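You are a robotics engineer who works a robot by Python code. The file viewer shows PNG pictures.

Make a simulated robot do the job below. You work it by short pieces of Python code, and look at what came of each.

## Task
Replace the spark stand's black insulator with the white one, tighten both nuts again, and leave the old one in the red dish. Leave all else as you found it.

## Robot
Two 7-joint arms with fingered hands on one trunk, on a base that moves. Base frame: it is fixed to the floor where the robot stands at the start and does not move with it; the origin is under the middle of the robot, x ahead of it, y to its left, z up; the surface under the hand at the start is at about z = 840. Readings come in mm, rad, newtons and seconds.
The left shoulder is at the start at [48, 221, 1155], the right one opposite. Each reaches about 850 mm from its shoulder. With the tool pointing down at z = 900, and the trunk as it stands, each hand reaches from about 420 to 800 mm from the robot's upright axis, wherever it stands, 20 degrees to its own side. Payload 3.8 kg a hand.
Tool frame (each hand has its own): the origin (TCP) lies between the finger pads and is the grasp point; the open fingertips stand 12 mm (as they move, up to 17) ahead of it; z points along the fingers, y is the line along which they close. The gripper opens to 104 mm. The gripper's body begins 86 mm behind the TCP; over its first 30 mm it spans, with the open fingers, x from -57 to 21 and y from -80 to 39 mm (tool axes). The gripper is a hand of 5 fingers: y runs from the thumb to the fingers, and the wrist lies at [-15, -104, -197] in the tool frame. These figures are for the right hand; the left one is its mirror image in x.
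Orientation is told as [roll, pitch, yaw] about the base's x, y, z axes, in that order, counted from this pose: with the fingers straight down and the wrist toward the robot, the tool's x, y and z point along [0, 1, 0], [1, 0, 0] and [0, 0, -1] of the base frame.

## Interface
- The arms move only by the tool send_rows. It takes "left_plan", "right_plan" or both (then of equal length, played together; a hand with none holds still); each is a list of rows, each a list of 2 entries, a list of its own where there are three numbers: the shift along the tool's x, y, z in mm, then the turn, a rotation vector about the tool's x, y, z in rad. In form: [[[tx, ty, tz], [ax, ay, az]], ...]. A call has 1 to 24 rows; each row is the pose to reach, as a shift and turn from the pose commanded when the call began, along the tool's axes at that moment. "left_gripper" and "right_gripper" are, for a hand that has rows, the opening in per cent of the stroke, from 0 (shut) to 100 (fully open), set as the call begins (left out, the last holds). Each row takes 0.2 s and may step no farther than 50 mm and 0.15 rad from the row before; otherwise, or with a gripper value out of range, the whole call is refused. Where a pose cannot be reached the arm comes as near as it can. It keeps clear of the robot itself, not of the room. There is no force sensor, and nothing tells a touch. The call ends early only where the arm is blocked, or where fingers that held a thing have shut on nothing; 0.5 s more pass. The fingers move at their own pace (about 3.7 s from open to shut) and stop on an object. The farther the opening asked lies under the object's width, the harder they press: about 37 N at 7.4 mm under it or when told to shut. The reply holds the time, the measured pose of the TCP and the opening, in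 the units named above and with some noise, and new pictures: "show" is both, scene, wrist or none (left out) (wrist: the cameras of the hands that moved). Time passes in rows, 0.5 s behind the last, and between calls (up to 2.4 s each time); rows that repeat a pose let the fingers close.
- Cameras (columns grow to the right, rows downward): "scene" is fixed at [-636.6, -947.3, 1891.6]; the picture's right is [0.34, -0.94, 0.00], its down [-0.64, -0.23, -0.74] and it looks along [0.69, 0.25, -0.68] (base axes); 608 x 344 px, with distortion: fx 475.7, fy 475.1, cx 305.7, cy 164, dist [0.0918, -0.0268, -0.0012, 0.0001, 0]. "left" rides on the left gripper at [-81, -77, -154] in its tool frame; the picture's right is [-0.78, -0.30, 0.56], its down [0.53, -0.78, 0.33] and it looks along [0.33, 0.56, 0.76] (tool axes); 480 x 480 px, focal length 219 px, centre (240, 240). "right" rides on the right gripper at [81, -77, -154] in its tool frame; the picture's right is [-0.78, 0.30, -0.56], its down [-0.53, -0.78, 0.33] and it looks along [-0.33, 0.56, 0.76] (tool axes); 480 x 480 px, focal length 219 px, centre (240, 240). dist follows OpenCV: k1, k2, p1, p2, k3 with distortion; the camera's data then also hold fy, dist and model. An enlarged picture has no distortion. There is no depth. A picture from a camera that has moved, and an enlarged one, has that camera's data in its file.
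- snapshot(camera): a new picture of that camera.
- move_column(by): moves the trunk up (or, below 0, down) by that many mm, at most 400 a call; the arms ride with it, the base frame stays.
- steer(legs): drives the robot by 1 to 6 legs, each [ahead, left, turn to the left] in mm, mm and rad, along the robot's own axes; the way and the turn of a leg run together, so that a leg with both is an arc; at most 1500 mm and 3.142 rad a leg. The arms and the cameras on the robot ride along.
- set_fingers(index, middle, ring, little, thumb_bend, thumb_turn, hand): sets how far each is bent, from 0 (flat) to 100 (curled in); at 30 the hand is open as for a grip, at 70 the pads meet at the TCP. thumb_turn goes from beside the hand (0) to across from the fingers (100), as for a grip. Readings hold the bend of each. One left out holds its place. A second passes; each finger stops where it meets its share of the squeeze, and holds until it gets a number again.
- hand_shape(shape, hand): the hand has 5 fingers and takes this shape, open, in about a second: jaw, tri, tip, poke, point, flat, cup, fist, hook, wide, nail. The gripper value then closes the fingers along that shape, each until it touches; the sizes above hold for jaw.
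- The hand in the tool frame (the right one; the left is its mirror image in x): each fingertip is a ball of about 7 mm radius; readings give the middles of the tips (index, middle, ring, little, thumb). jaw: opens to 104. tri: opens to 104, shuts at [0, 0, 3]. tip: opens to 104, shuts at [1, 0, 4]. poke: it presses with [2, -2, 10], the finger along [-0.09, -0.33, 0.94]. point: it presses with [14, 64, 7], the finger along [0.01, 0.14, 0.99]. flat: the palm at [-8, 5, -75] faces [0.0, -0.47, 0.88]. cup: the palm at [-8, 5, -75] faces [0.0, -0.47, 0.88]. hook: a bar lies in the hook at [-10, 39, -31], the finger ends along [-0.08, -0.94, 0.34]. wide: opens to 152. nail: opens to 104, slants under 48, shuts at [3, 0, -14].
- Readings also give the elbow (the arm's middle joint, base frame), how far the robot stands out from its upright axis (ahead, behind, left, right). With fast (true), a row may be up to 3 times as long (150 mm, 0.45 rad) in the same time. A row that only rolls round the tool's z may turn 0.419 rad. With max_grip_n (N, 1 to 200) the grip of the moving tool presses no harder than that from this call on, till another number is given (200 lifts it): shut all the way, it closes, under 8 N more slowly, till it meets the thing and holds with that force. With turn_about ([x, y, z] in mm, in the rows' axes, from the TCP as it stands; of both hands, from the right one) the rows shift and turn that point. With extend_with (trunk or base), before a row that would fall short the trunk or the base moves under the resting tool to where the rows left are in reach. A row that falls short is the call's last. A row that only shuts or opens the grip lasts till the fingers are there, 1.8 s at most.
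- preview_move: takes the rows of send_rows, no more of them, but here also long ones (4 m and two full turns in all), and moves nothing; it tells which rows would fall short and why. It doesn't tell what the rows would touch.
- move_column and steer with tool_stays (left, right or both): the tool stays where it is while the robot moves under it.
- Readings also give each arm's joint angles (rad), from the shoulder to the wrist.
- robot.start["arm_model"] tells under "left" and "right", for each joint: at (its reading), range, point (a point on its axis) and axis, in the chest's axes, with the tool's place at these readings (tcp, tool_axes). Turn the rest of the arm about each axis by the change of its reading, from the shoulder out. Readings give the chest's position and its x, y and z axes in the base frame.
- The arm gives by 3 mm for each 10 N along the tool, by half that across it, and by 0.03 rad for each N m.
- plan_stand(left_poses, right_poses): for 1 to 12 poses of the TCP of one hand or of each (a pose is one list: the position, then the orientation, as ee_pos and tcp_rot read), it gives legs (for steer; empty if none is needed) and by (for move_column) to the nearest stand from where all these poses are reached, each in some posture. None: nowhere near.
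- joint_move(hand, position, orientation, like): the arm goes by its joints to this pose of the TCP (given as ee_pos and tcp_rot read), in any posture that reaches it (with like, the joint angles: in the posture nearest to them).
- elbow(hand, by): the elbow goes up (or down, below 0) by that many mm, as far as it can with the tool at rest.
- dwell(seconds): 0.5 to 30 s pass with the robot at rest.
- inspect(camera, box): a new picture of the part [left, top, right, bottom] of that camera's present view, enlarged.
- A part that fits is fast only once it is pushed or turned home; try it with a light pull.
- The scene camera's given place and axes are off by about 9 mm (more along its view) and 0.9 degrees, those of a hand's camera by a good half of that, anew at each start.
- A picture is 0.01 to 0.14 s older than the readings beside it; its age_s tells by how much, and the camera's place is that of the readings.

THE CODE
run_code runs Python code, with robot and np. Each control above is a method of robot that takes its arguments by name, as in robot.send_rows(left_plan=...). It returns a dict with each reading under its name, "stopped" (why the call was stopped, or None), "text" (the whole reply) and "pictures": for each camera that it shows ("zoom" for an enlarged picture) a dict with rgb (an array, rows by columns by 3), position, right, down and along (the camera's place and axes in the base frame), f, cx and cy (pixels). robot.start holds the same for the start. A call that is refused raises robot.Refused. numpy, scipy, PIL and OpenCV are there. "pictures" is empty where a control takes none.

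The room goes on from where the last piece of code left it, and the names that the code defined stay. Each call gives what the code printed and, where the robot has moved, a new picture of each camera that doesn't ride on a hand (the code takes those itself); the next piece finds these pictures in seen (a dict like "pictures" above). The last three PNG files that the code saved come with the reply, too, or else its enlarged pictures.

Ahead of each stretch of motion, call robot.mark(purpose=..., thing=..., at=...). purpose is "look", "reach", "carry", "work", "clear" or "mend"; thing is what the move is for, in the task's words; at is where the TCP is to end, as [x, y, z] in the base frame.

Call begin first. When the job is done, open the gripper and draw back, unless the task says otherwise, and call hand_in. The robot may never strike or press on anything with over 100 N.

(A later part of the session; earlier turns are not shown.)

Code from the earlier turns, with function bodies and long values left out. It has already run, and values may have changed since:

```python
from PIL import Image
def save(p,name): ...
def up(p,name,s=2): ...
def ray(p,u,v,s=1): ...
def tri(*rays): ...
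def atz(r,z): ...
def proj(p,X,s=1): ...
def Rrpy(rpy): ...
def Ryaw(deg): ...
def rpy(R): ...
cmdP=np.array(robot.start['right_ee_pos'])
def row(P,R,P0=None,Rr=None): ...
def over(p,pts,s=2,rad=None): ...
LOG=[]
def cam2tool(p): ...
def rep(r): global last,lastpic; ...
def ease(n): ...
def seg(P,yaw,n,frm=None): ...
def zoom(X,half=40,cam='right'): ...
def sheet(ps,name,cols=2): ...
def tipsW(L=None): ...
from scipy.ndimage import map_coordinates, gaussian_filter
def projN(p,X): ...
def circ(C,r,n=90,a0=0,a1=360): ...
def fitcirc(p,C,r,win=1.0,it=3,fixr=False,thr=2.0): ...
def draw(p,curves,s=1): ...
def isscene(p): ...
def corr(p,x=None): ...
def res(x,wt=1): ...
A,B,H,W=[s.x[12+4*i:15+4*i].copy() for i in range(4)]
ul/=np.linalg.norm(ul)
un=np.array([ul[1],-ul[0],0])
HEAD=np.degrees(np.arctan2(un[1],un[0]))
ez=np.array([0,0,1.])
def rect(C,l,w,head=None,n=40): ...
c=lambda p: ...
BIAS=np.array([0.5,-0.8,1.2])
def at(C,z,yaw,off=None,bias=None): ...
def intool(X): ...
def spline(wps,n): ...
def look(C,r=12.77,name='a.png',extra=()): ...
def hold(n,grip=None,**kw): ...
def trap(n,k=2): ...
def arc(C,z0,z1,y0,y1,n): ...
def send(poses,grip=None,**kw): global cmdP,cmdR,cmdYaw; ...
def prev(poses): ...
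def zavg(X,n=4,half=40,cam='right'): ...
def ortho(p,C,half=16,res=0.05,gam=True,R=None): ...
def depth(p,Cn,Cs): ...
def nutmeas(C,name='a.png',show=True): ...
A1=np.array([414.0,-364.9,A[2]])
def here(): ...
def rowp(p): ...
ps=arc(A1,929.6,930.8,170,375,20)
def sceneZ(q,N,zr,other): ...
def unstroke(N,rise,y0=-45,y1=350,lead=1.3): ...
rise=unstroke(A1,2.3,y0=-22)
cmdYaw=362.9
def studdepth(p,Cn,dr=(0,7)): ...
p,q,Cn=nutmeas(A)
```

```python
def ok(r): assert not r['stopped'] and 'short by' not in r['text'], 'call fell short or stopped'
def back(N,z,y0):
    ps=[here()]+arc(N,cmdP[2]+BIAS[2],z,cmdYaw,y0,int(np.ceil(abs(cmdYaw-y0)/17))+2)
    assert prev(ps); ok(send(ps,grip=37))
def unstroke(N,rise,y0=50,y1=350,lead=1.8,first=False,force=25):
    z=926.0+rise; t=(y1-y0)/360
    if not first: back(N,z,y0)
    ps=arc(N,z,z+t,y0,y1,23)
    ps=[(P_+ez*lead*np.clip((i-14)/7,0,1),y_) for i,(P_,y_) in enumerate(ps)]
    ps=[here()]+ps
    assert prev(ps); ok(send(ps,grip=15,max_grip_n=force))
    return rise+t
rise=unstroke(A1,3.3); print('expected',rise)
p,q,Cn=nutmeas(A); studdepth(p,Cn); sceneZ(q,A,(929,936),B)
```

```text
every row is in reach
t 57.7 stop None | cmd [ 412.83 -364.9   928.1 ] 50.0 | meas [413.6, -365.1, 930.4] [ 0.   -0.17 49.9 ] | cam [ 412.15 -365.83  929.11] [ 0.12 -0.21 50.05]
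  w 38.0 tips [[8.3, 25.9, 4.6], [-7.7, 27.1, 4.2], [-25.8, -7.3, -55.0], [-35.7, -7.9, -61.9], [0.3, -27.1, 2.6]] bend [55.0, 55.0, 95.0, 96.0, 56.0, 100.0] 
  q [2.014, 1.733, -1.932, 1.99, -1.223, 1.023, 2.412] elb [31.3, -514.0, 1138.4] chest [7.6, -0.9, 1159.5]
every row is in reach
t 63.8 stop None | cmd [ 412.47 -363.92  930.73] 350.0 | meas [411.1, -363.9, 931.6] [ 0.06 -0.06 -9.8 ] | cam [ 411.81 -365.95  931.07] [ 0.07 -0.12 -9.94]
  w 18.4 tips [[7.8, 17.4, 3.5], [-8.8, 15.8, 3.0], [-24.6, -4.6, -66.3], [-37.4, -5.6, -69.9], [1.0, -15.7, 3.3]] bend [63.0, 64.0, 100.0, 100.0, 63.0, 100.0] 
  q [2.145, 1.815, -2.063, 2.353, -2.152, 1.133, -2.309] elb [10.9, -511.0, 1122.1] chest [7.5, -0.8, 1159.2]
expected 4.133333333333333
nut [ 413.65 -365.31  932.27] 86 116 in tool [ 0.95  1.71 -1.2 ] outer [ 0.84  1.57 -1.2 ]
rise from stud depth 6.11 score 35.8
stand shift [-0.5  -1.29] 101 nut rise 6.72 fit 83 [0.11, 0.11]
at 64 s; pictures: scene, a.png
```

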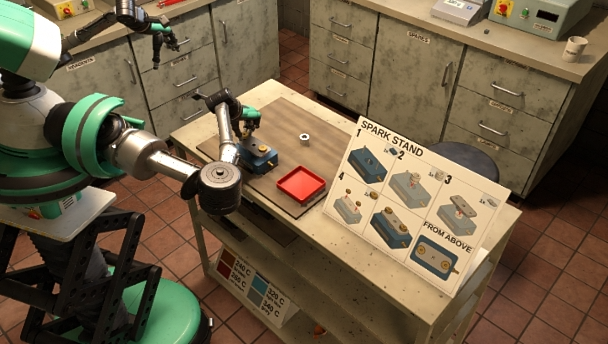

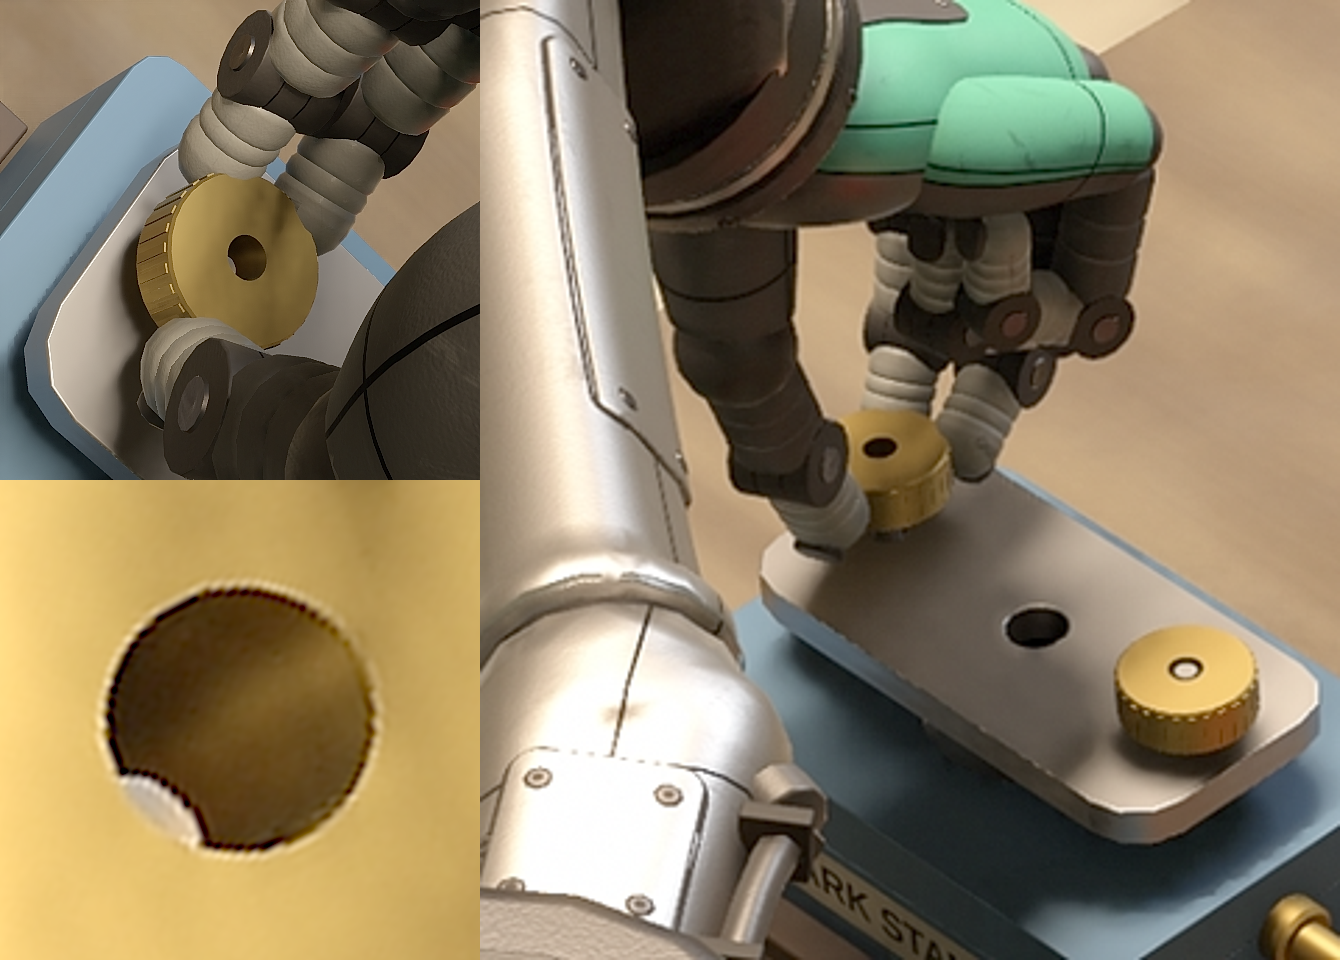

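```python
A_off=dict(cmdP=cmdP.copy(),yaw=cmdYaw,p=p,L=LOG[-1],Cn=Cn)
MAT=852.0
def st(n,l,z=0): return np.r_[(H+n*un+l*ul)[:2],z]
SA=st(45,130,MAT); SB=st(-22,130,MAT); SP=st(130,50,MAT); print(SA,SB,SP)
robot.mark(purpose='carry',thing='left nut',at=[float(SA[0]),float(SA[1]),865.])
P0=cmdP.copy()
ps=[(P0+ez*d,cmdYaw) for d in (3,8,16,24)]
ok(send(ps)); p,q,Cn=nutmeas(A+12*ez)
```

```text
[ 489.87 -301.45  852.  ] [ 428.18 -275.3   852.  ] [ 536.92 -408.28  852.  ]
t 65.0 stop None | cmd [ 412.47 -363.92  954.73] 350.0 | meas [410.5, -364.0, 957.8] [  0.11  -0.06 -10.26] | cam [ 412.53 -365.45  956.05] [ -0.04  -0.07 -10.07]
  w 18.8 tips [[7.8, 17.4, 3.5], [-9.7, 16.1, 4.6], [-24.6, -4.6, -66.3], [-37.4, -5.6, -69.9], [-0.1, -15.7, 2.2]] bend [62.0, 64.0, 100.0, 100.0, 63.0, 100.0] 
  q [2.166, 1.813, -1.993, 2.36, -2.082, 1.194, -2.334] elb [11.9, -512.1, 1122.8] chest [7.7, -0.9, 1159.2]
nut [ 414.78 -365.29  957.26] 91 120 in tool [ 0.55  2.19 -1.2 ] outer [ 0.52  1.88 -1.2 ]
at 65 s; pictures: scene, a.png
```

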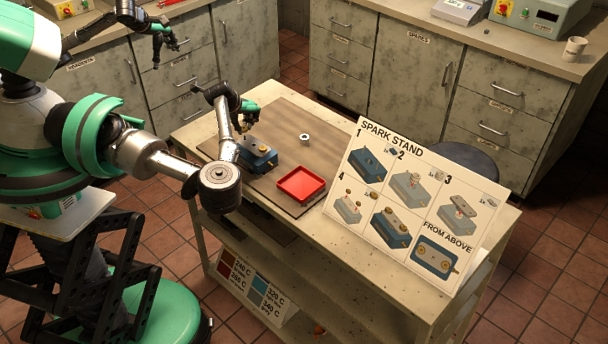

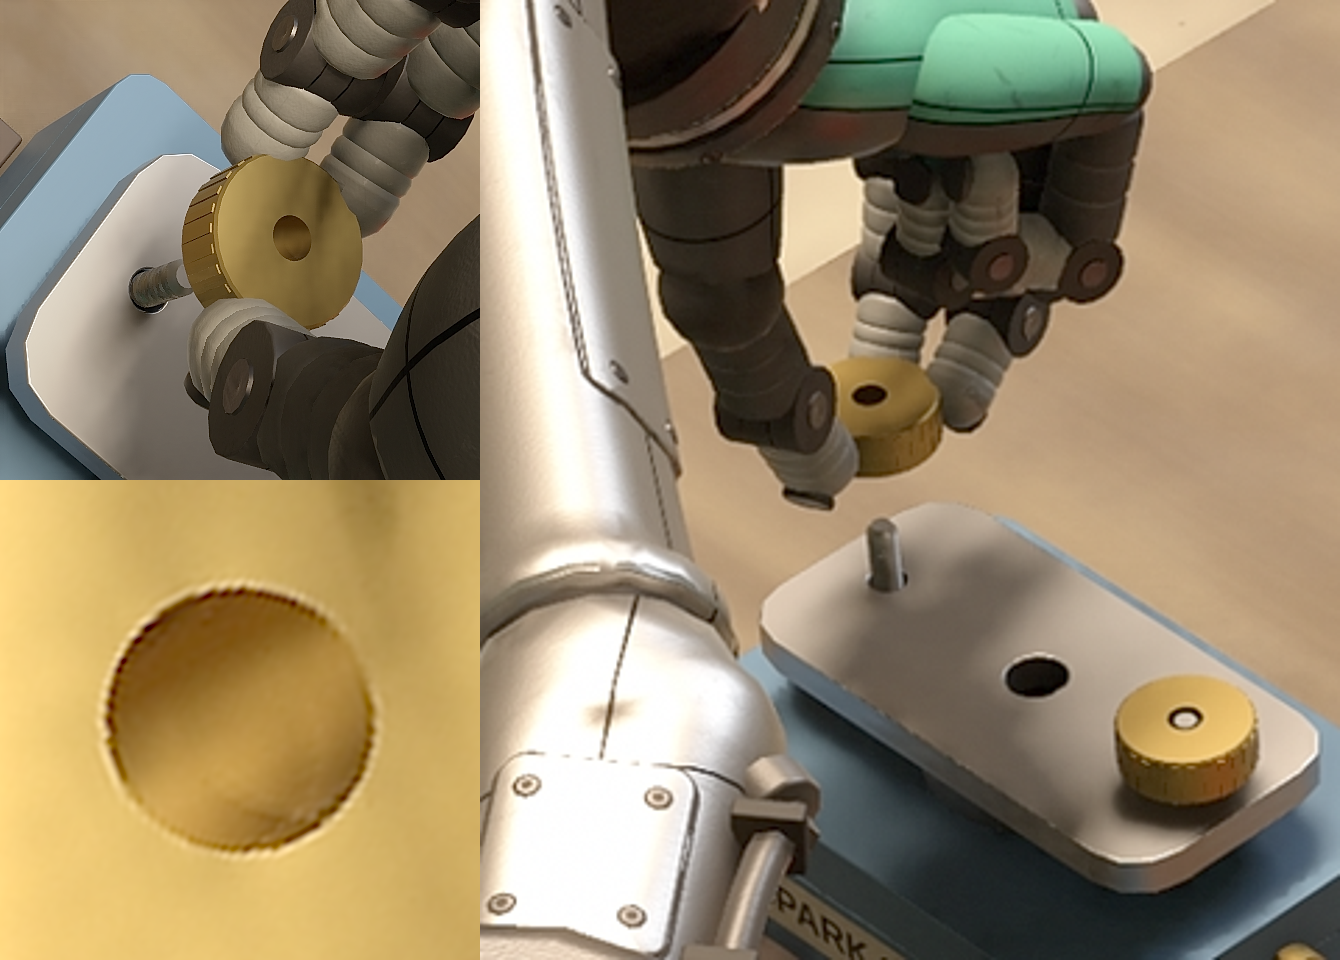

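```python
YW=360+HEAD
ps=spline([at(st(25,105),945,342),at(SA,890,YW),at(SA,865.0,YW)],11)
assert prev(ps); ok(send(ps)); p,q,Cn=nutmeas(SA+14*ez)
```

```text
every row is in reach
t 67.6 stop None | cmd [ 488.41 -300.24  863.8 ] 337.0 | meas [488.7, -300.6, 865.0] [  0.34  -0.06 -22.8 ] | cam [ 487.1  -301.27  864.78] [  0.43  -0.14 -22.79]
  w 18.2 tips [[9.7, 17.2, 3.4], [-8.7, 16.3, 3.6], [-24.6, -4.6, -66.3], [-37.4, -5.6, -69.9], [0.2, -15.7, 2.7]] bend [62.0, 63.0, 100.0, 100.0, 63.0, 100.0] 
  q [1.974, 1.262, -2.157, 2.129, -2.367, 1.124, -1.611] elb [162.1, -492.8, 1170.0] chest [7.6, -0.9, 1159.5]
nut [ 489.17 -301.44  865.98] 76 94 in tool [ 0.66  1.97 -1.19] outer [ 0.7   1.52 -1.19]
at 68 s; pictures: scene, a.png
```

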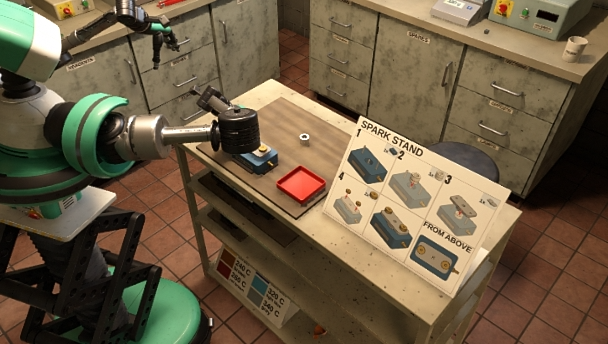

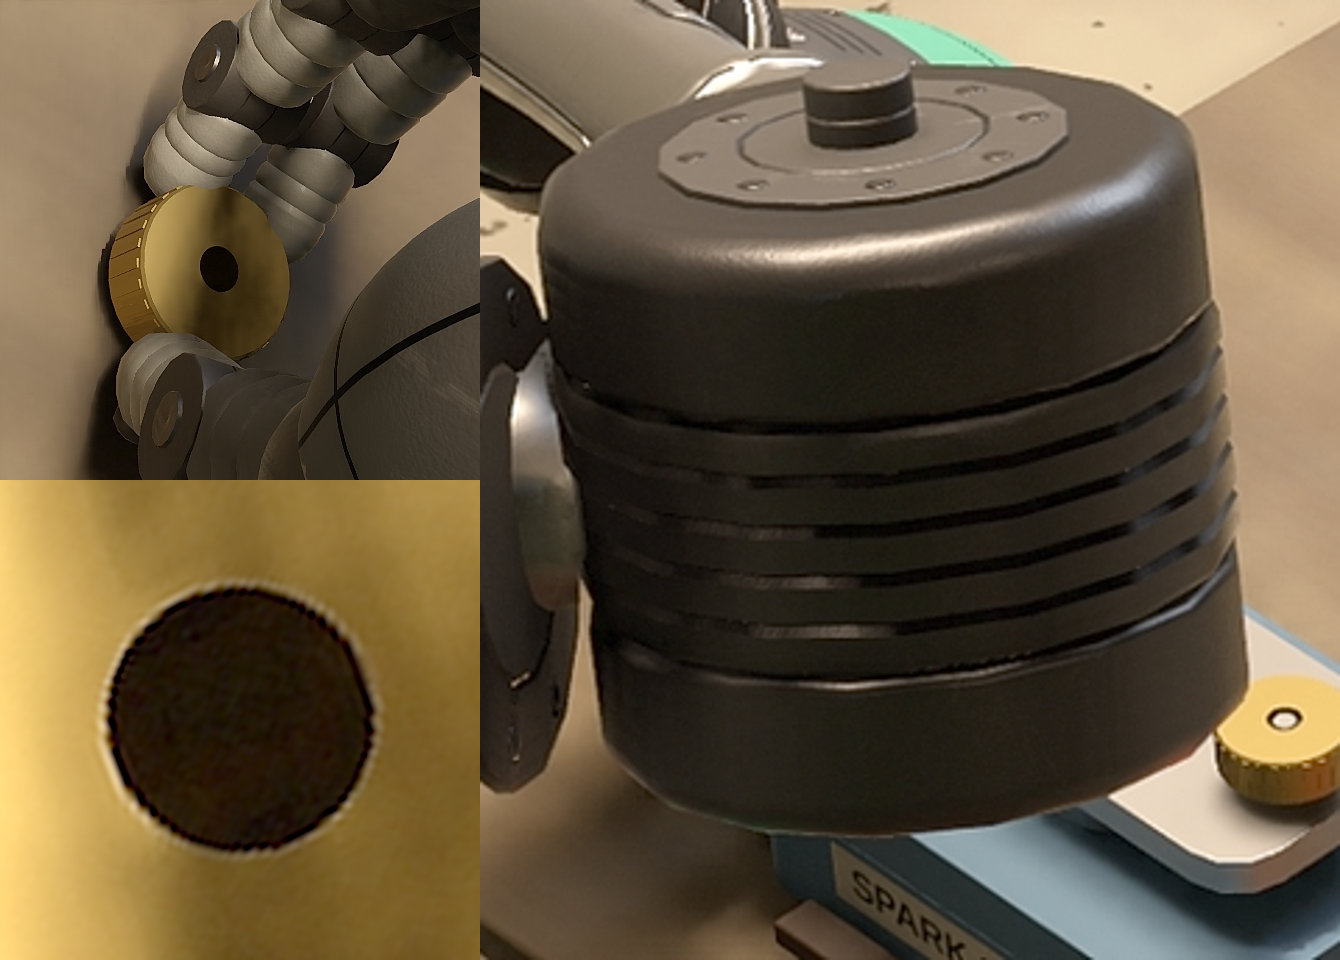

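```python
B1=A1+(B-A)+np.array([0,-0.3,0])
def chk(ps):
    pp=[here()]+ps; d=max(np.linalg.norm(pp[i+1][0]-pp[i][0]) for i in range(len(ps))); a=max(abs(pp[i+1][1]-pp[i][1]) for i in range(len(ps))); print('rows',len(ps),'max step',round(d,1),round(np.radians(a),3)); return d<50 and np.radians(a)<0.15
def path(wps,n,yawwin=(0,1)):
    """positions on a smooth curve, yaw turned evenly on the way"""
    ps=spline([(w[0],cmdYaw) for w in wps],n); i0=int(round(yawwin[0]*n)); i1=int(round(yawwin[1]*n))
    f=np.r_[np.zeros(i0),trap(i1-i0,1),np.ones(n-i1)]
    return [(P_,float(cmdYaw+(wps[-1][1]-cmdYaw)*s_)) for (P_,_),s_ in zip(ps,f)]
robot.mark(purpose='clear',thing='left nut',at=[float(SA[0]),float(SA[1]),895.])
ok(send([here()]+seg(cmdP+30*ez,cmdYaw,3),grip=37))
pA=zavg(SA+12*ez); up(dict(rgb=pA['rgb'].astype(np.uint8)),'b.png')
robot.mark(purpose='reach',thing='right nut',at=[float(B1[0]),float(B1[1]),926.])
ps=path([at(st(35,110),950,300),at(B1,953,190),at(B1,926.0,180)],21)
assert chk(ps) and prev(ps); ok(send(ps)); p,q,Cn=nutmeas(B)
```

```text
t 69.8 stop None | cmd [ 488.41 -300.24  893.8 ] 337.0 | meas [487.5, -300.7, 894.2] [  0.11   0.17 -22.86] | cam [ 487.96 -301.73  895.29] [  0.15   0.14 -22.88]
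  w 37.0 tips [[9.5, 25.2, 3.9], [-9.0, 26.1, 4.4], [-25.1, -7.0, -55.1], [-35.9, -9.1, -62.0], [0.2, -27.6, 3.9]] bend [55.0, 55.0, 95.0, 96.0, 56.0, 100.0] 
  q [2.023, 1.286, -2.114, 2.154, -2.29, 1.182, -1.677] elb [153.1, -494.4, 1174.7] chest [7.7, -0.8, 1159.5]
rows 21 max step 24.6 0.137
every row is in reach
t 74.4 stop None | cmd [ 381.77 -441.75  924.8 ] 180.0 | meas [379.9, -441.8, 925.7] [ -0.23  -0.17 179.74] | cam [ 380.53 -444.97  925.11] [ -0.07  -0.09 179.81]
  w 37.0 tips [[9.5, 25.2, 3.9], [-9.0, 26.1, 4.4], [-25.1, -7.0, -55.1], [-35.9, -9.1, -62.0], [0.2, -27.6, 3.9]] bend [55.0, 55.0, 95.0, 96.0, 56.0, 100.0] 
  q [2.21, 1.194, -2.306, 1.55, -1.204, 1.943, 0.279] elb [170.5, -484.4, 1198.5] chest [7.7, -0.9, 1159.3]
nut [ 380.27 -443.77  926.32] 73 120 in tool [-1.2   0.27 -1.2 ] outer [-1.06  0.37 -1.2 ]
at 74 s; pictures: scene, b.png, a.png
```

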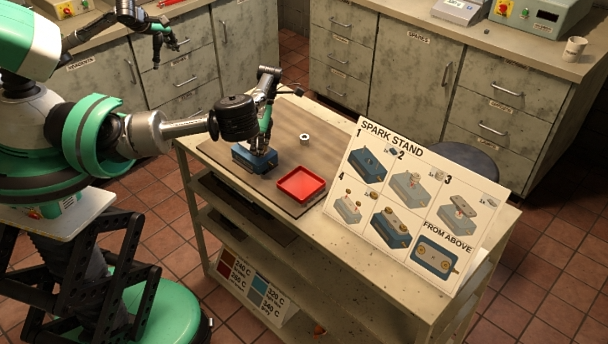

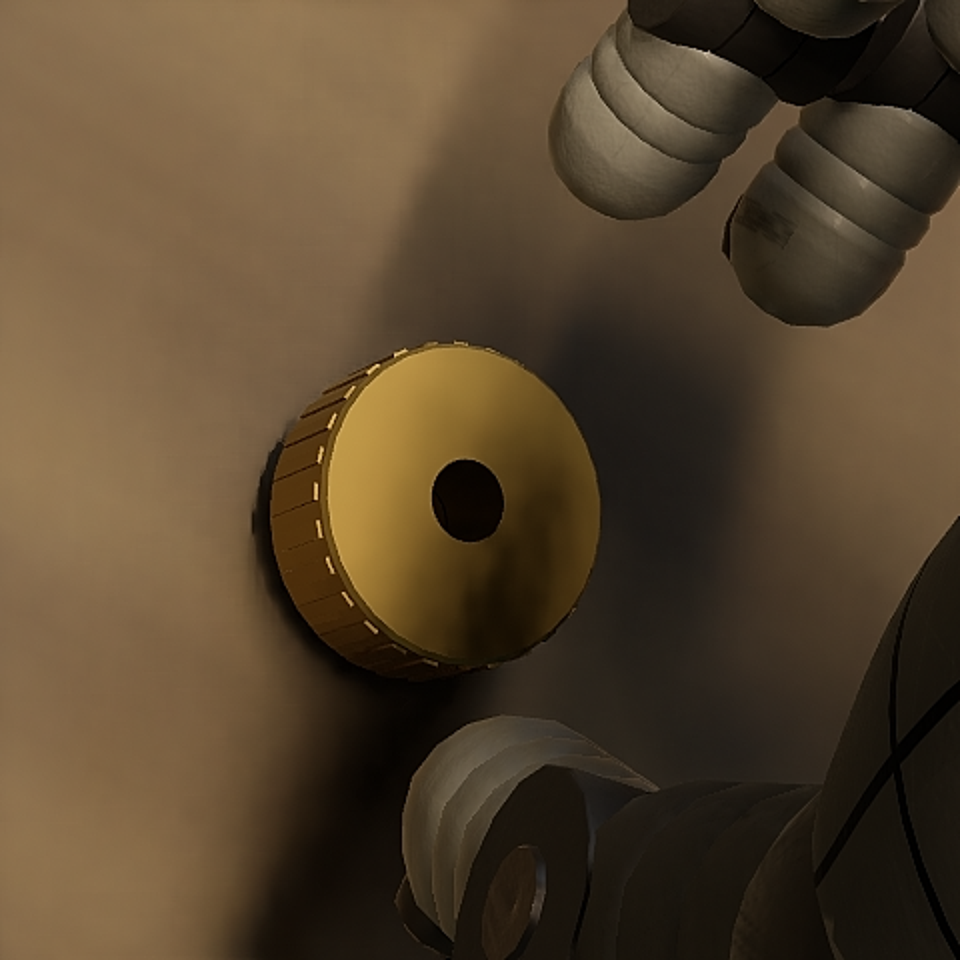

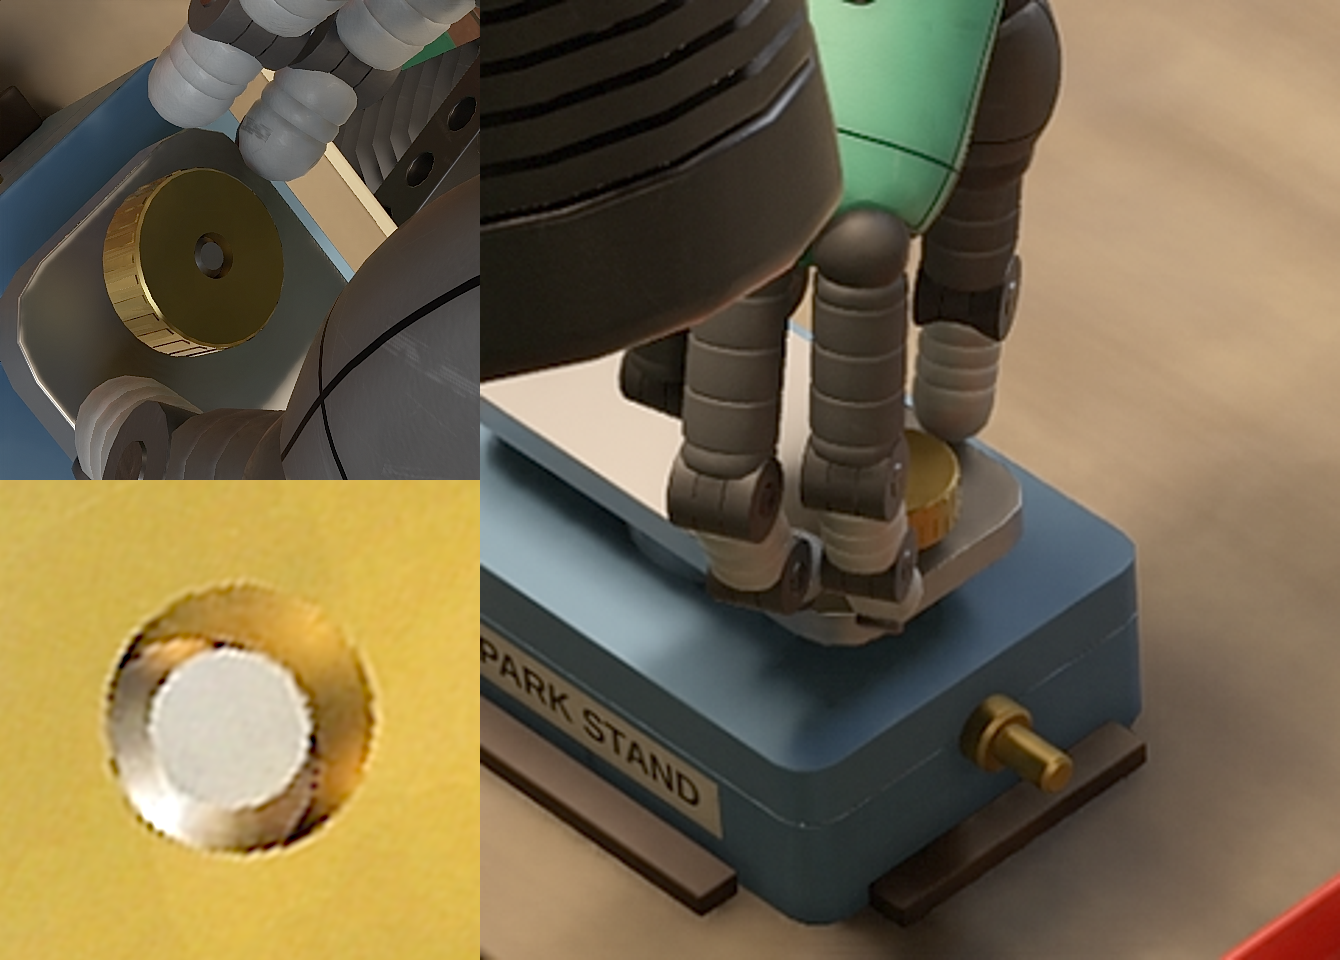

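```python
OFF=np.array([0.4,1.9,0]); B1=B1+np.array([0.8,0.9,0]); A1=A1+np.array([0.8,0.6,0])
robot.mark(purpose='work',thing='right nut (unscrew)',at=[float(B1[0]),float(B1[1]),931.])
ps=[at(B1,926,180)]*6+arc(B1,926,926.5,180,350,15)
assert prev(ps); ok(send(ps,grip=15,max_grip_n=35)); rise=170/360
p,q,Cn=nutmeas(B); studdepth(p,Cn)
```

```text
every row is in reach
t 79.0 stop None | cmd [ 379.58 -440.91  925.3 ] 350.0 | meas [379.8, -442.7, 925.4] [ 0.   -0.17 -9.85] | cam [ 379.68 -441.37  926.85] [ 0.06 -0.24 -9.78]
  w 17.7 tips [[9.0, 17.5, 4.4], [-9.5, 15.0, 4.7], [-24.8, -5.4, -64.8], [-37.1, -5.9, -69.3], [-0.1, -17.4, 2.6]] bend [62.0, 63.0, 100.0, 100.0, 63.0, 100.0] 
  q [2.117, 2.059, -1.981, 2.279, -2.028, 1.075, -2.66] elb [-52.1, -493.5, 1098.1] chest [7.8, -0.8, 1159.1]
nut [ 381.44 -441.17  928.05] 97 120 in tool [ 0.5   1.71 -1.2 ] outer [ 0.35  1.69 -1.2 ]
rise from stud depth 0.47 score 49.1
at 79 s; pictures: scene, a.png
```

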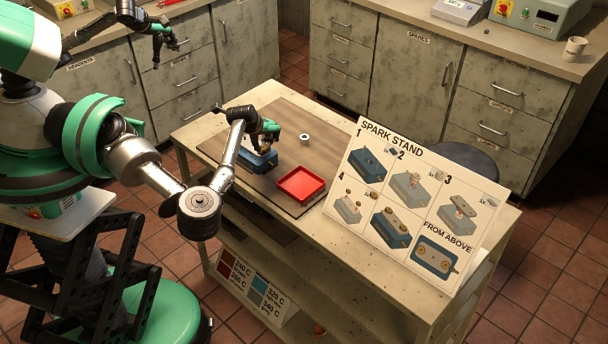

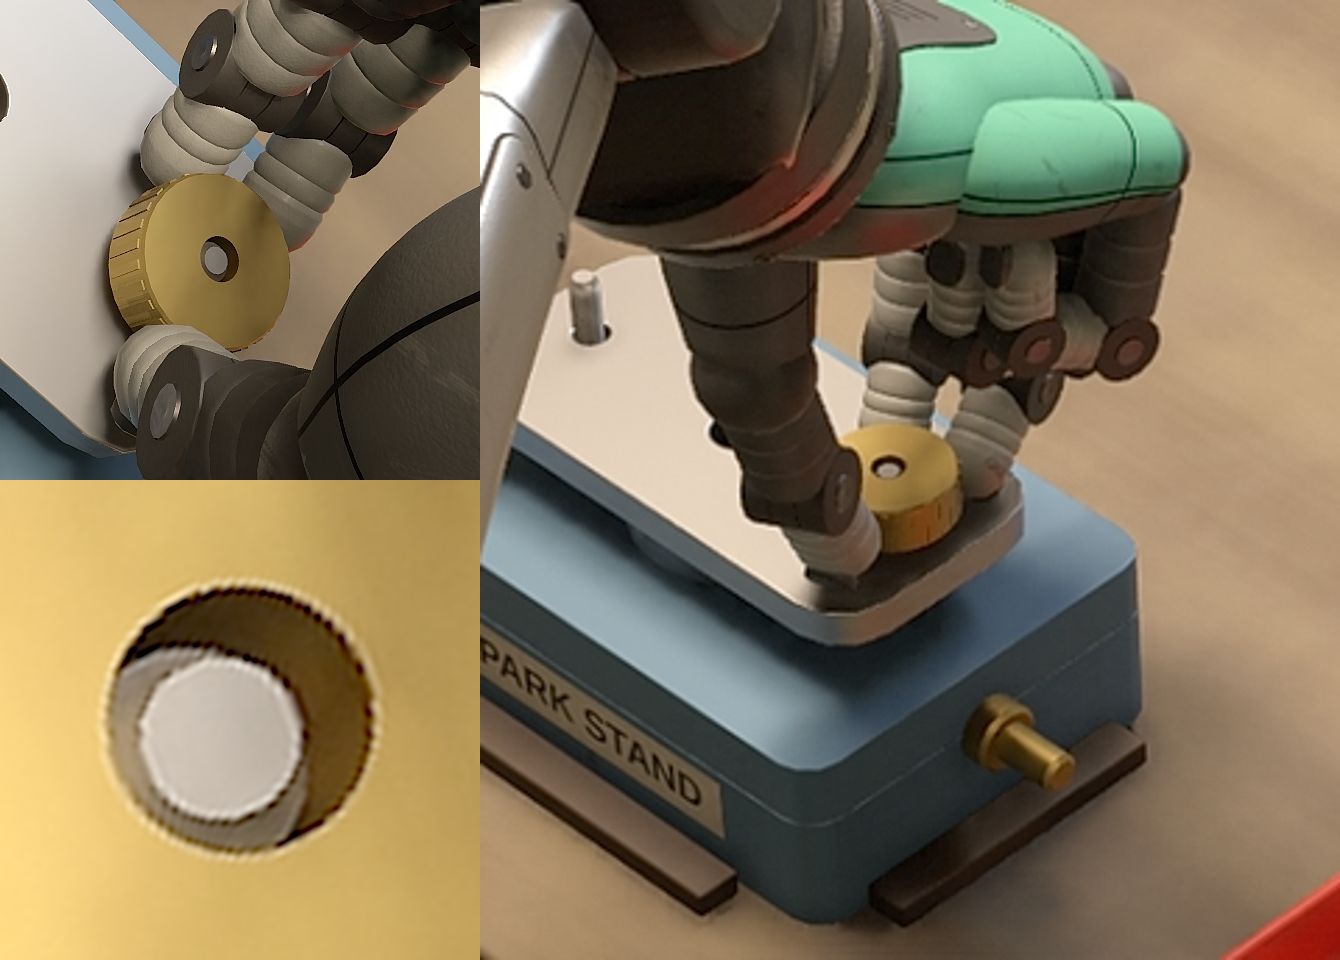

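```python
for k in range(3):
    rise=unstroke(B1,rise,y0=29,y1=352,lead=0); print('expected',rise)
    p,q,Cn=nutmeas(B); d=studdepth(p,Cn)
    if abs(d-rise)>0.3: break
```

```text
every row is in reach
t 84.8 stop None | cmd [ 380.05 -442.12  925.27] 29.0 | meas [378.0, -444.0, 926.1] [ 0.06  0.06 28.88] | cam [ 378.95 -443.29  926.74] [ 0.16  0.02 28.98]
  w 36.4 tips [[8.6, 26.1, 4.1], [-8.5, 26.3, 4.6], [-24.6, -7.0, -55.0], [-36.4, -8.9, -61.7], [-0.3, -27.2, 2.9]] bend [55.0, 55.0, 95.0, 96.0, 56.0, 100.0] 
  q [2.056, 1.983, -1.915, 2.028, -1.401, 1.035, 2.628] elb [-34.1, -499.8, 1113.6] chest [7.8, -0.9, 1158.9]
every row is in reach
t 90.7 stop None | cmd [ 379.58 -440.98  926.17] 352.0 | meas [377.9, -443.6, 926.5] [ 0.06  0.06 -8.14] | cam [ 378.86 -444.36  926.46] [ 0.   -0.12 -8.08]
  w 18.7 tips [[8.8, 17.2, 4.6], [-8.9, 16.4, 3.8], [-25.9, -5.4, -65.4], [-36.8, -4.9, -70.9], [0.1, -16.6, 3.5]] bend [62.0, 64.0, 100.0, 100.0, 63.0, 100.0] 
  q [2.126, 2.063, -1.984, 2.267, -2.0, 1.07, -2.71] elb [-51.5, -489.9, 1094.9] chest [8.1, 0.7, 1159.8]
expected 1.3694444444444445
nut [ 380.84 -443.35  927.66] 97 110 in tool [ 1.28  1.82 -1.2 ] outer [ 1.19  1.76 -1.2 ]
rise from stud depth 1.35 score 58.7
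every row is in reach
t 96.3 stop None | cmd [ 380.05 -442.12  926.17] 29.0 | meas [379.5, -443.6, 926.4] [ 0.   -0.06 28.93] | cam [ 378.93 -443.81  927.84] [-0.03 -0.15 29.04]
  w 39.1 tips [[9.1, 25.4, 3.6], [-8.4, 26.0, 3.4], [-25.9, -7.2, -55.5], [-35.5, -7.4, -62.3], [-1.8, -27.4, 3.1]] bend [55.0, 55.0, 95.0, 96.0, 54.0, 100.0] 
  q [2.066, 1.984, -1.92, 2.03, -1.405, 1.038, 2.628] elb [-35.4, -499.6, 1113.1] chest [8.3, 1.0, 1159.3]
every row is in reach
t 102.4 stop None | cmd [ 379.58 -440.98  927.07] 352.0 | meas [379.4, -442.2, 928.1] [ 0.23 -0.23 -7.96] | cam [ 379.48 -442.85  929.63] [ 0.27 -0.31 -7.94]
  w 20.3 tips [[8.0, 15.2, 1.9], [-8.2, 16.0, 3.6], [-24.9, -5.5, -66.7], [-36.1, -5.2, -70.2], [0.3, -15.8, 2.2]] bend [64.0, 63.0, 100.0, 100.0, 62.0, 100.0] 
  q [2.143, 2.072, -1.993, 2.271, -1.998, 1.075, -2.717] elb [-54.4, -491.2, 1094.3] chest [8.2, 1.2, 1159.5]
expected 2.2666666666666666
nut [ 381.52 -442.21  930.83] 85 120 in tool [ 0.92  1.94 -1.19] outer [ 0.73  1.86 -1.19]
rise from stud depth 2.19 score 52.2
every row is in reach
t 108.0 stop None | cmd [ 380.05 -442.12  927.07] 29.0 | meas [380.2, -443.1, 928.5] [ 0.11 -0.4  28.99] | cam [ 379.13 -443.38  927.87] [ 0.19 -0.48 29.08]
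  w 40.2 tips [[9.1, 26.8, 3.7], [-9.1, 26.0, 3.8], [-25.2, -7.3, -55.2], [-35.3, -8.1, -62.6], [0.3, -26.1, 2.1]] bend [55.0, 55.0, 95.0, 96.0, 53.0, 100.0] 
  q [2.086, 1.99, -1.929, 2.028, -1.403, 1.045, 2.625] elb [-33.2, -499.9, 1107.9] chest [8.1, -0.9, 1158.2]
every row is in reach
t 113.7 stop None | cmd [ 379.58 -440.98  927.96] 352.0 | meas [378.2, -442.4, 928.6] [ 0.06 -0.34 -8.08] | cam [ 378.89 -442.26  930.04] [ 0.06 -0.31 -8.15]
  w 19.8 tips [[8.5, 15.9, 2.5], [-9.2, 16.1, 2.5], [-24.8, -6.0, -64.6], [-36.8, -5.9, -70.0], [0.2, -15.7, 1.8]] bend [63.0, 64.0, 100.0, 100.0, 62.0, 100.0] 
  q [2.087, 2.058, -1.951, 2.272, -1.993, 1.056, -2.698] elb [-50.2, -488.5, 1102.3] chest [8.3, 0.7, 1159.6]
expected 3.1638888888888888
nut [ 380.97 -441.61  931.24] 84 120 in tool [ 0.93  1.97 -1.2 ] outer [ 0.74  1.93 -1.2 ]
rise from stud depth 3.11 score 52.9
at 114 s; pictures: scene, a.png
```

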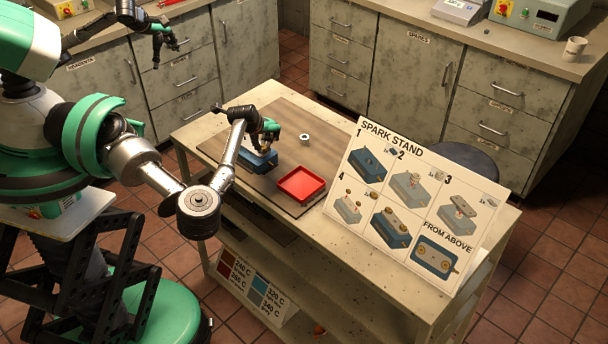

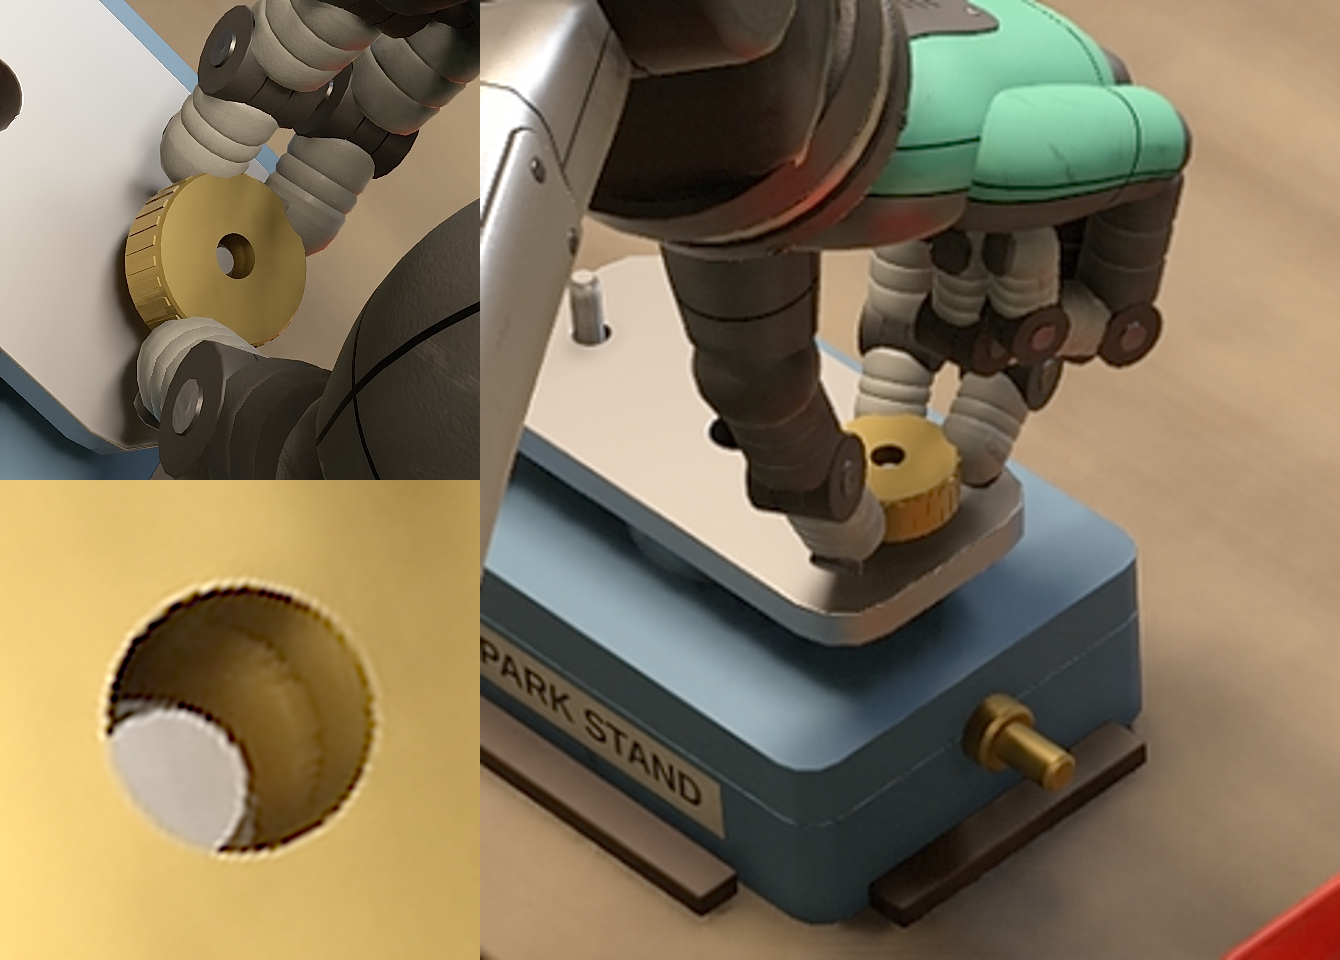

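```python
rise=unstroke(B1,3.13,y0=25,y1=355,lead=1.8); print('expected',rise)
p,q,Cn=nutmeas(B); d=studdepth(p,Cn)
```

```text
every row is in reach
t 119.5 stop None | cmd [ 379.97 -442.01  927.93] 25.0 | meas [379.0, -442.8, 927.7] [ 0.11 -0.23 24.98] | cam [ 379.26 -444.38  930.06] [ 0.02 -0.29 24.96]
  w 38.5 tips [[7.0, 25.2, 3.7], [-8.9, 25.7, 3.2], [-24.6, -7.1, -55.6], [-36.3, -8.0, -61.8], [-0.4, -27.3, 3.6]] bend [55.0, 55.0, 95.0, 96.0, 56.0, 100.0] 
  q [2.068, 2.004, -1.916, 2.061, -1.457, 1.026, 2.721] elb [-39.7, -495.2, 1110.7] chest [8.5, -0.2, 1158.9]
every row is in reach
t 125.4 stop None | cmd [ 379.59 -441.08  930.65] 355.0 | meas [378.0, -441.8, 931.3] [-0.06 -0.29 -5.21] | cam [ 378.97 -443.16  930.28] [ 0.04 -0.25 -5.17]
  w 19.3 tips [[8.7, 16.9, 4.1], [-8.5, 17.0, 3.5], [-25.0, -4.4, -65.3], [-37.1, -6.4, -71.0], [-1.4, -15.8, 1.7]] bend [63.0, 63.0, 100.0, 100.0, 63.0, 100.0] 
  q [2.103, 2.065, -1.955, 2.258, -1.948, 1.051, -2.78] elb [-54.4, -490.7, 1101.2] chest [6.9, -1.4, 1160.6]
expected 4.046666666666667
nut [ 381.09 -442.89  931.49] 84 118 in tool [ 0.47  2.09 -1.2 ] outer [ 0.32  1.98 -1.2 ]
rise from stud depth 5.39 score 36.6
at 125 s; pictures: scene, a.png
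```

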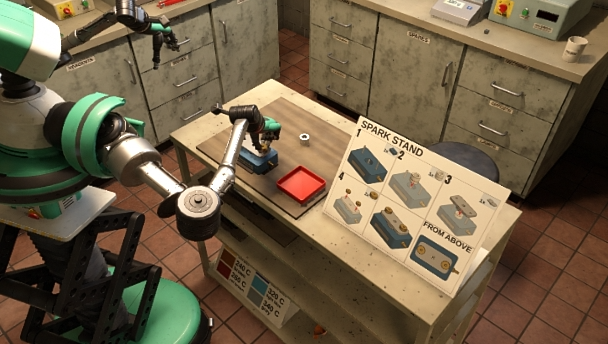

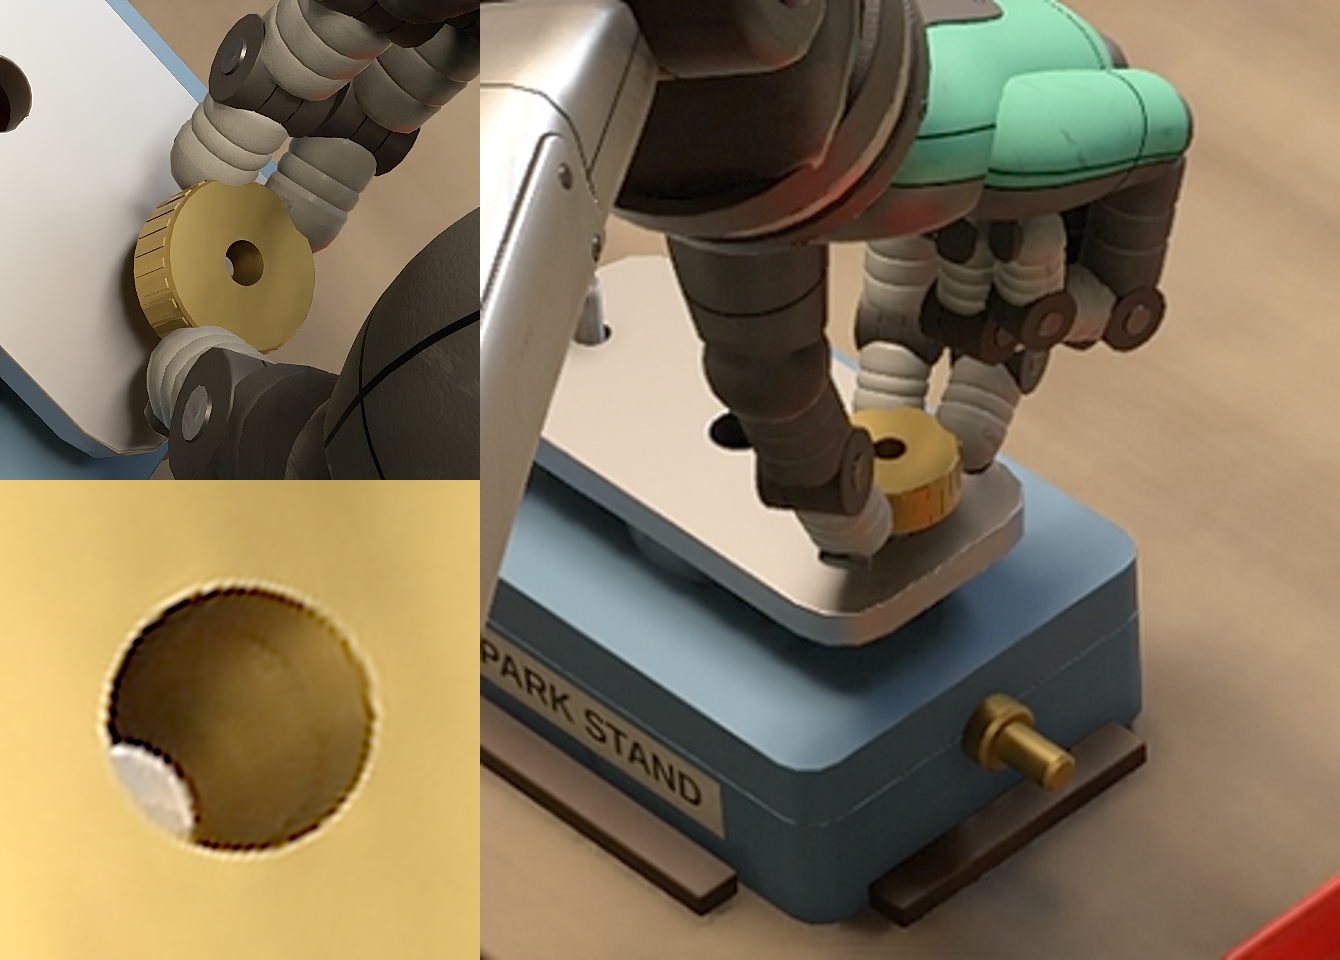

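```python
B_off=dict(cmdP=cmdP.copy(),yaw=cmdYaw,p=p,L=LOG[-1],Cn=Cn)
def chain(first,wps,n,yawwin=(0,1)):
    global cmdP,cmdYaw
    sv=(cmdP,cmdYaw); cmdP,cmdYaw=np.array(first[-1][0]),first[-1][1]
    try: return first+path(wps,n,yawwin)
    finally: cmdP,cmdYaw=sv
robot.mark(purpose='carry',thing='right nut',at=[float(SB[0]),float(SB[1]),865.])
lift=[(cmdP+ez*d,cmdYaw) for d in (3,9,17)]
ps=chain(lift,[at(st(-8,-25),960,350),at(st(-22,100),950,342),at(SB,890,YW),at(SB,865.3,YW)],14)
assert chk(ps) and prev(ps); ok(send(ps)); p,q,Cn=nutmeas(SB+14*ez)
```

```text
rows 17 max step 32.4 0.024
every row is in reach
t 129.2 stop None | cmd [ 425.78 -274.13  864.1 ] 337.0 | meas [423.3, -274.0, 866.1] [  0.17   0.17 -22.98] | cam [ 423.76 -276.76  866.24] [  0.2    0.13 -22.93]
  w 19.4 tips [[8.3, 17.2, 4.4], [-8.9, 16.5, 2.8], [-25.0, -4.4, -65.3], [-37.1, -6.4, -71.0], [-0.9, -14.7, 2.1]] bend [63.0, 63.0, 100.0, 100.0, 63.0, 100.0] 
  q [1.93, 1.365, -2.138, 2.368, -2.463, 1.264, -1.52] elb [134.8, -500.6, 1156.0] chest [8.1, 0.3, 1159.1]
nut [ 426.07 -277.09  867.44] 90 120 in tool [ 0.6   2.26 -1.2 ] outer [ 0.5   2.13 -1.2 ]
at 129 s; pictures: scene, a.png
```

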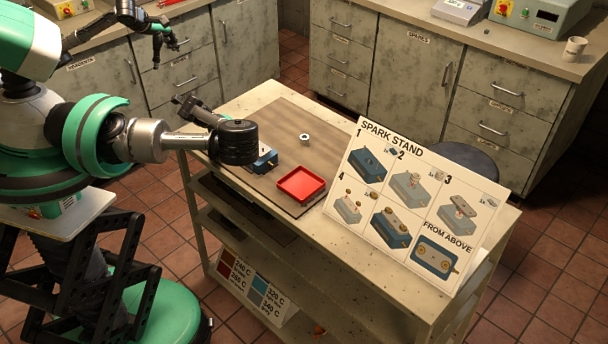

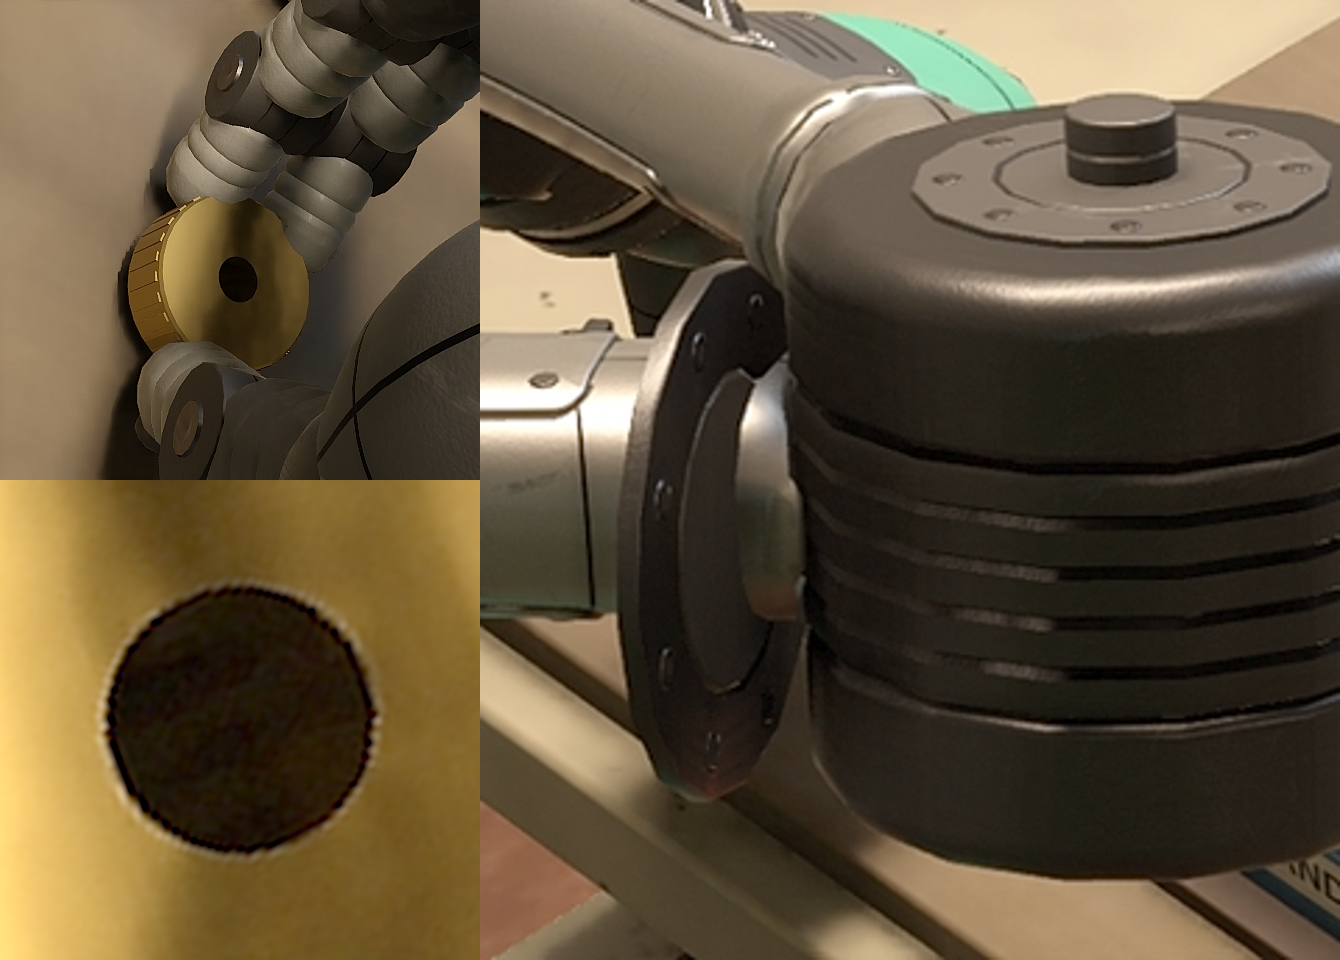

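```python
SBcmd=here()
robot.mark(purpose='clear',thing='right nut',at=[float(SB[0]),float(SB[1]),895.])
ok(send([here()]+seg(cmdP+30*ez,cmdYaw,3),grip=37))
pB=zavg(SB+12*ez)
H1=(A1+B1)/2; O0=np.zeros(3)
robot.mark(purpose='reach',thing='top plate of the spark stand',at=[float(H1[0]),float(H1[1]),912.])
ps=path([at(st(-18,112),950,YW,O0),at(H1,952,YW,O0),at(H1,912,YW,O0)],11)
assert chk(ps) and prev(ps); ok(send(ps,grip=64))
def g8(a): return (255*(np.clip(a,0,255)/255)**0.75).astype(np.uint8)
def views(C,half=70,name='a.png',curves=()):
    p=zavg(C,3,half); q=zavg(C,2,29,'scene'); 
    a=dict(p); a['rgb']=g8(p['rgb']); b=dict(q); b['rgb']=g8(q['rgb'])
    im=Image.new('RGB',(960+800,960)); im.paste(Image.fromarray(draw(a,curves,2)),(0,0)); im.paste(Image.fromarray(draw(b,[],2)[:,208:1008]),(960,0)); im.save(name); return p,q
p,q=views(H); 
pz=zavg(H); Hn,r,n=fitcirc(pz,LOG[-1]['Pc']+LOG[-1]['Rc']@np.array([0,0,-0.7]),6.1,2.0,it=4,fixr=True); print(Hn,n,intool(Hn))
Image.fromarray(g8(pB['rgb'])).save('b.png')
```

```text
t 131.2 stop None | cmd [ 425.78 -274.13  894.1 ] 337.0 | meas [424.0, -275.3, 896.1] [  0.29   0.06 -22.8 ] | cam [ 425.4  -276.67  895.4 ] [  0.29   0.07 -22.86]
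  w 40.3 tips [[7.9, 26.3, 4.3], [-9.5, 25.9, 3.1], [-24.4, -7.1, -55.0], [-36.8, -8.6, -62.0], [-1.1, -27.2, 3.1]] bend [55.0, 55.0, 95.0, 96.0, 54.0, 100.0] 
  q [1.981, 1.395, -2.079, 2.398, -2.374, 1.314, -1.583] elb [124.8, -505.1, 1160.0] chest [7.9, 0.4, 1159.1]
rows 11 max step 39.1 0.0
every row is in reach
t 133.8 stop None | cmd [ 397.91 -402.17  910.8 ] 337.0 | meas [396.7, -403.5, 911.3] [  0.17   0.06 -22.8 ] | cam [ 396.37 -404.49  912.05] [  0.24   0.08 -22.89]
  w 64.2 tips [[8.8, 40.0, 4.2], [-9.0, 40.3, 3.1], [-24.4, -7.1, -55.0], [-36.8, -8.6, -62.0], [0.2, -41.3, 2.5]] bend [45.0, 44.0, 95.0, 96.0, 47.0, 100.0] 
  q [2.033, 1.878, -2.019, 2.349, -2.269, 1.162, -2.126] elb [-8.5, -505.5, 1124.6] chest [7.9, 0.3, 1159.4]
[ 396.5  -405.    912.75] 112 [-0.41  0.32 -0.7 ]
at 134 s; pictures: scene, a.png, b.png
```

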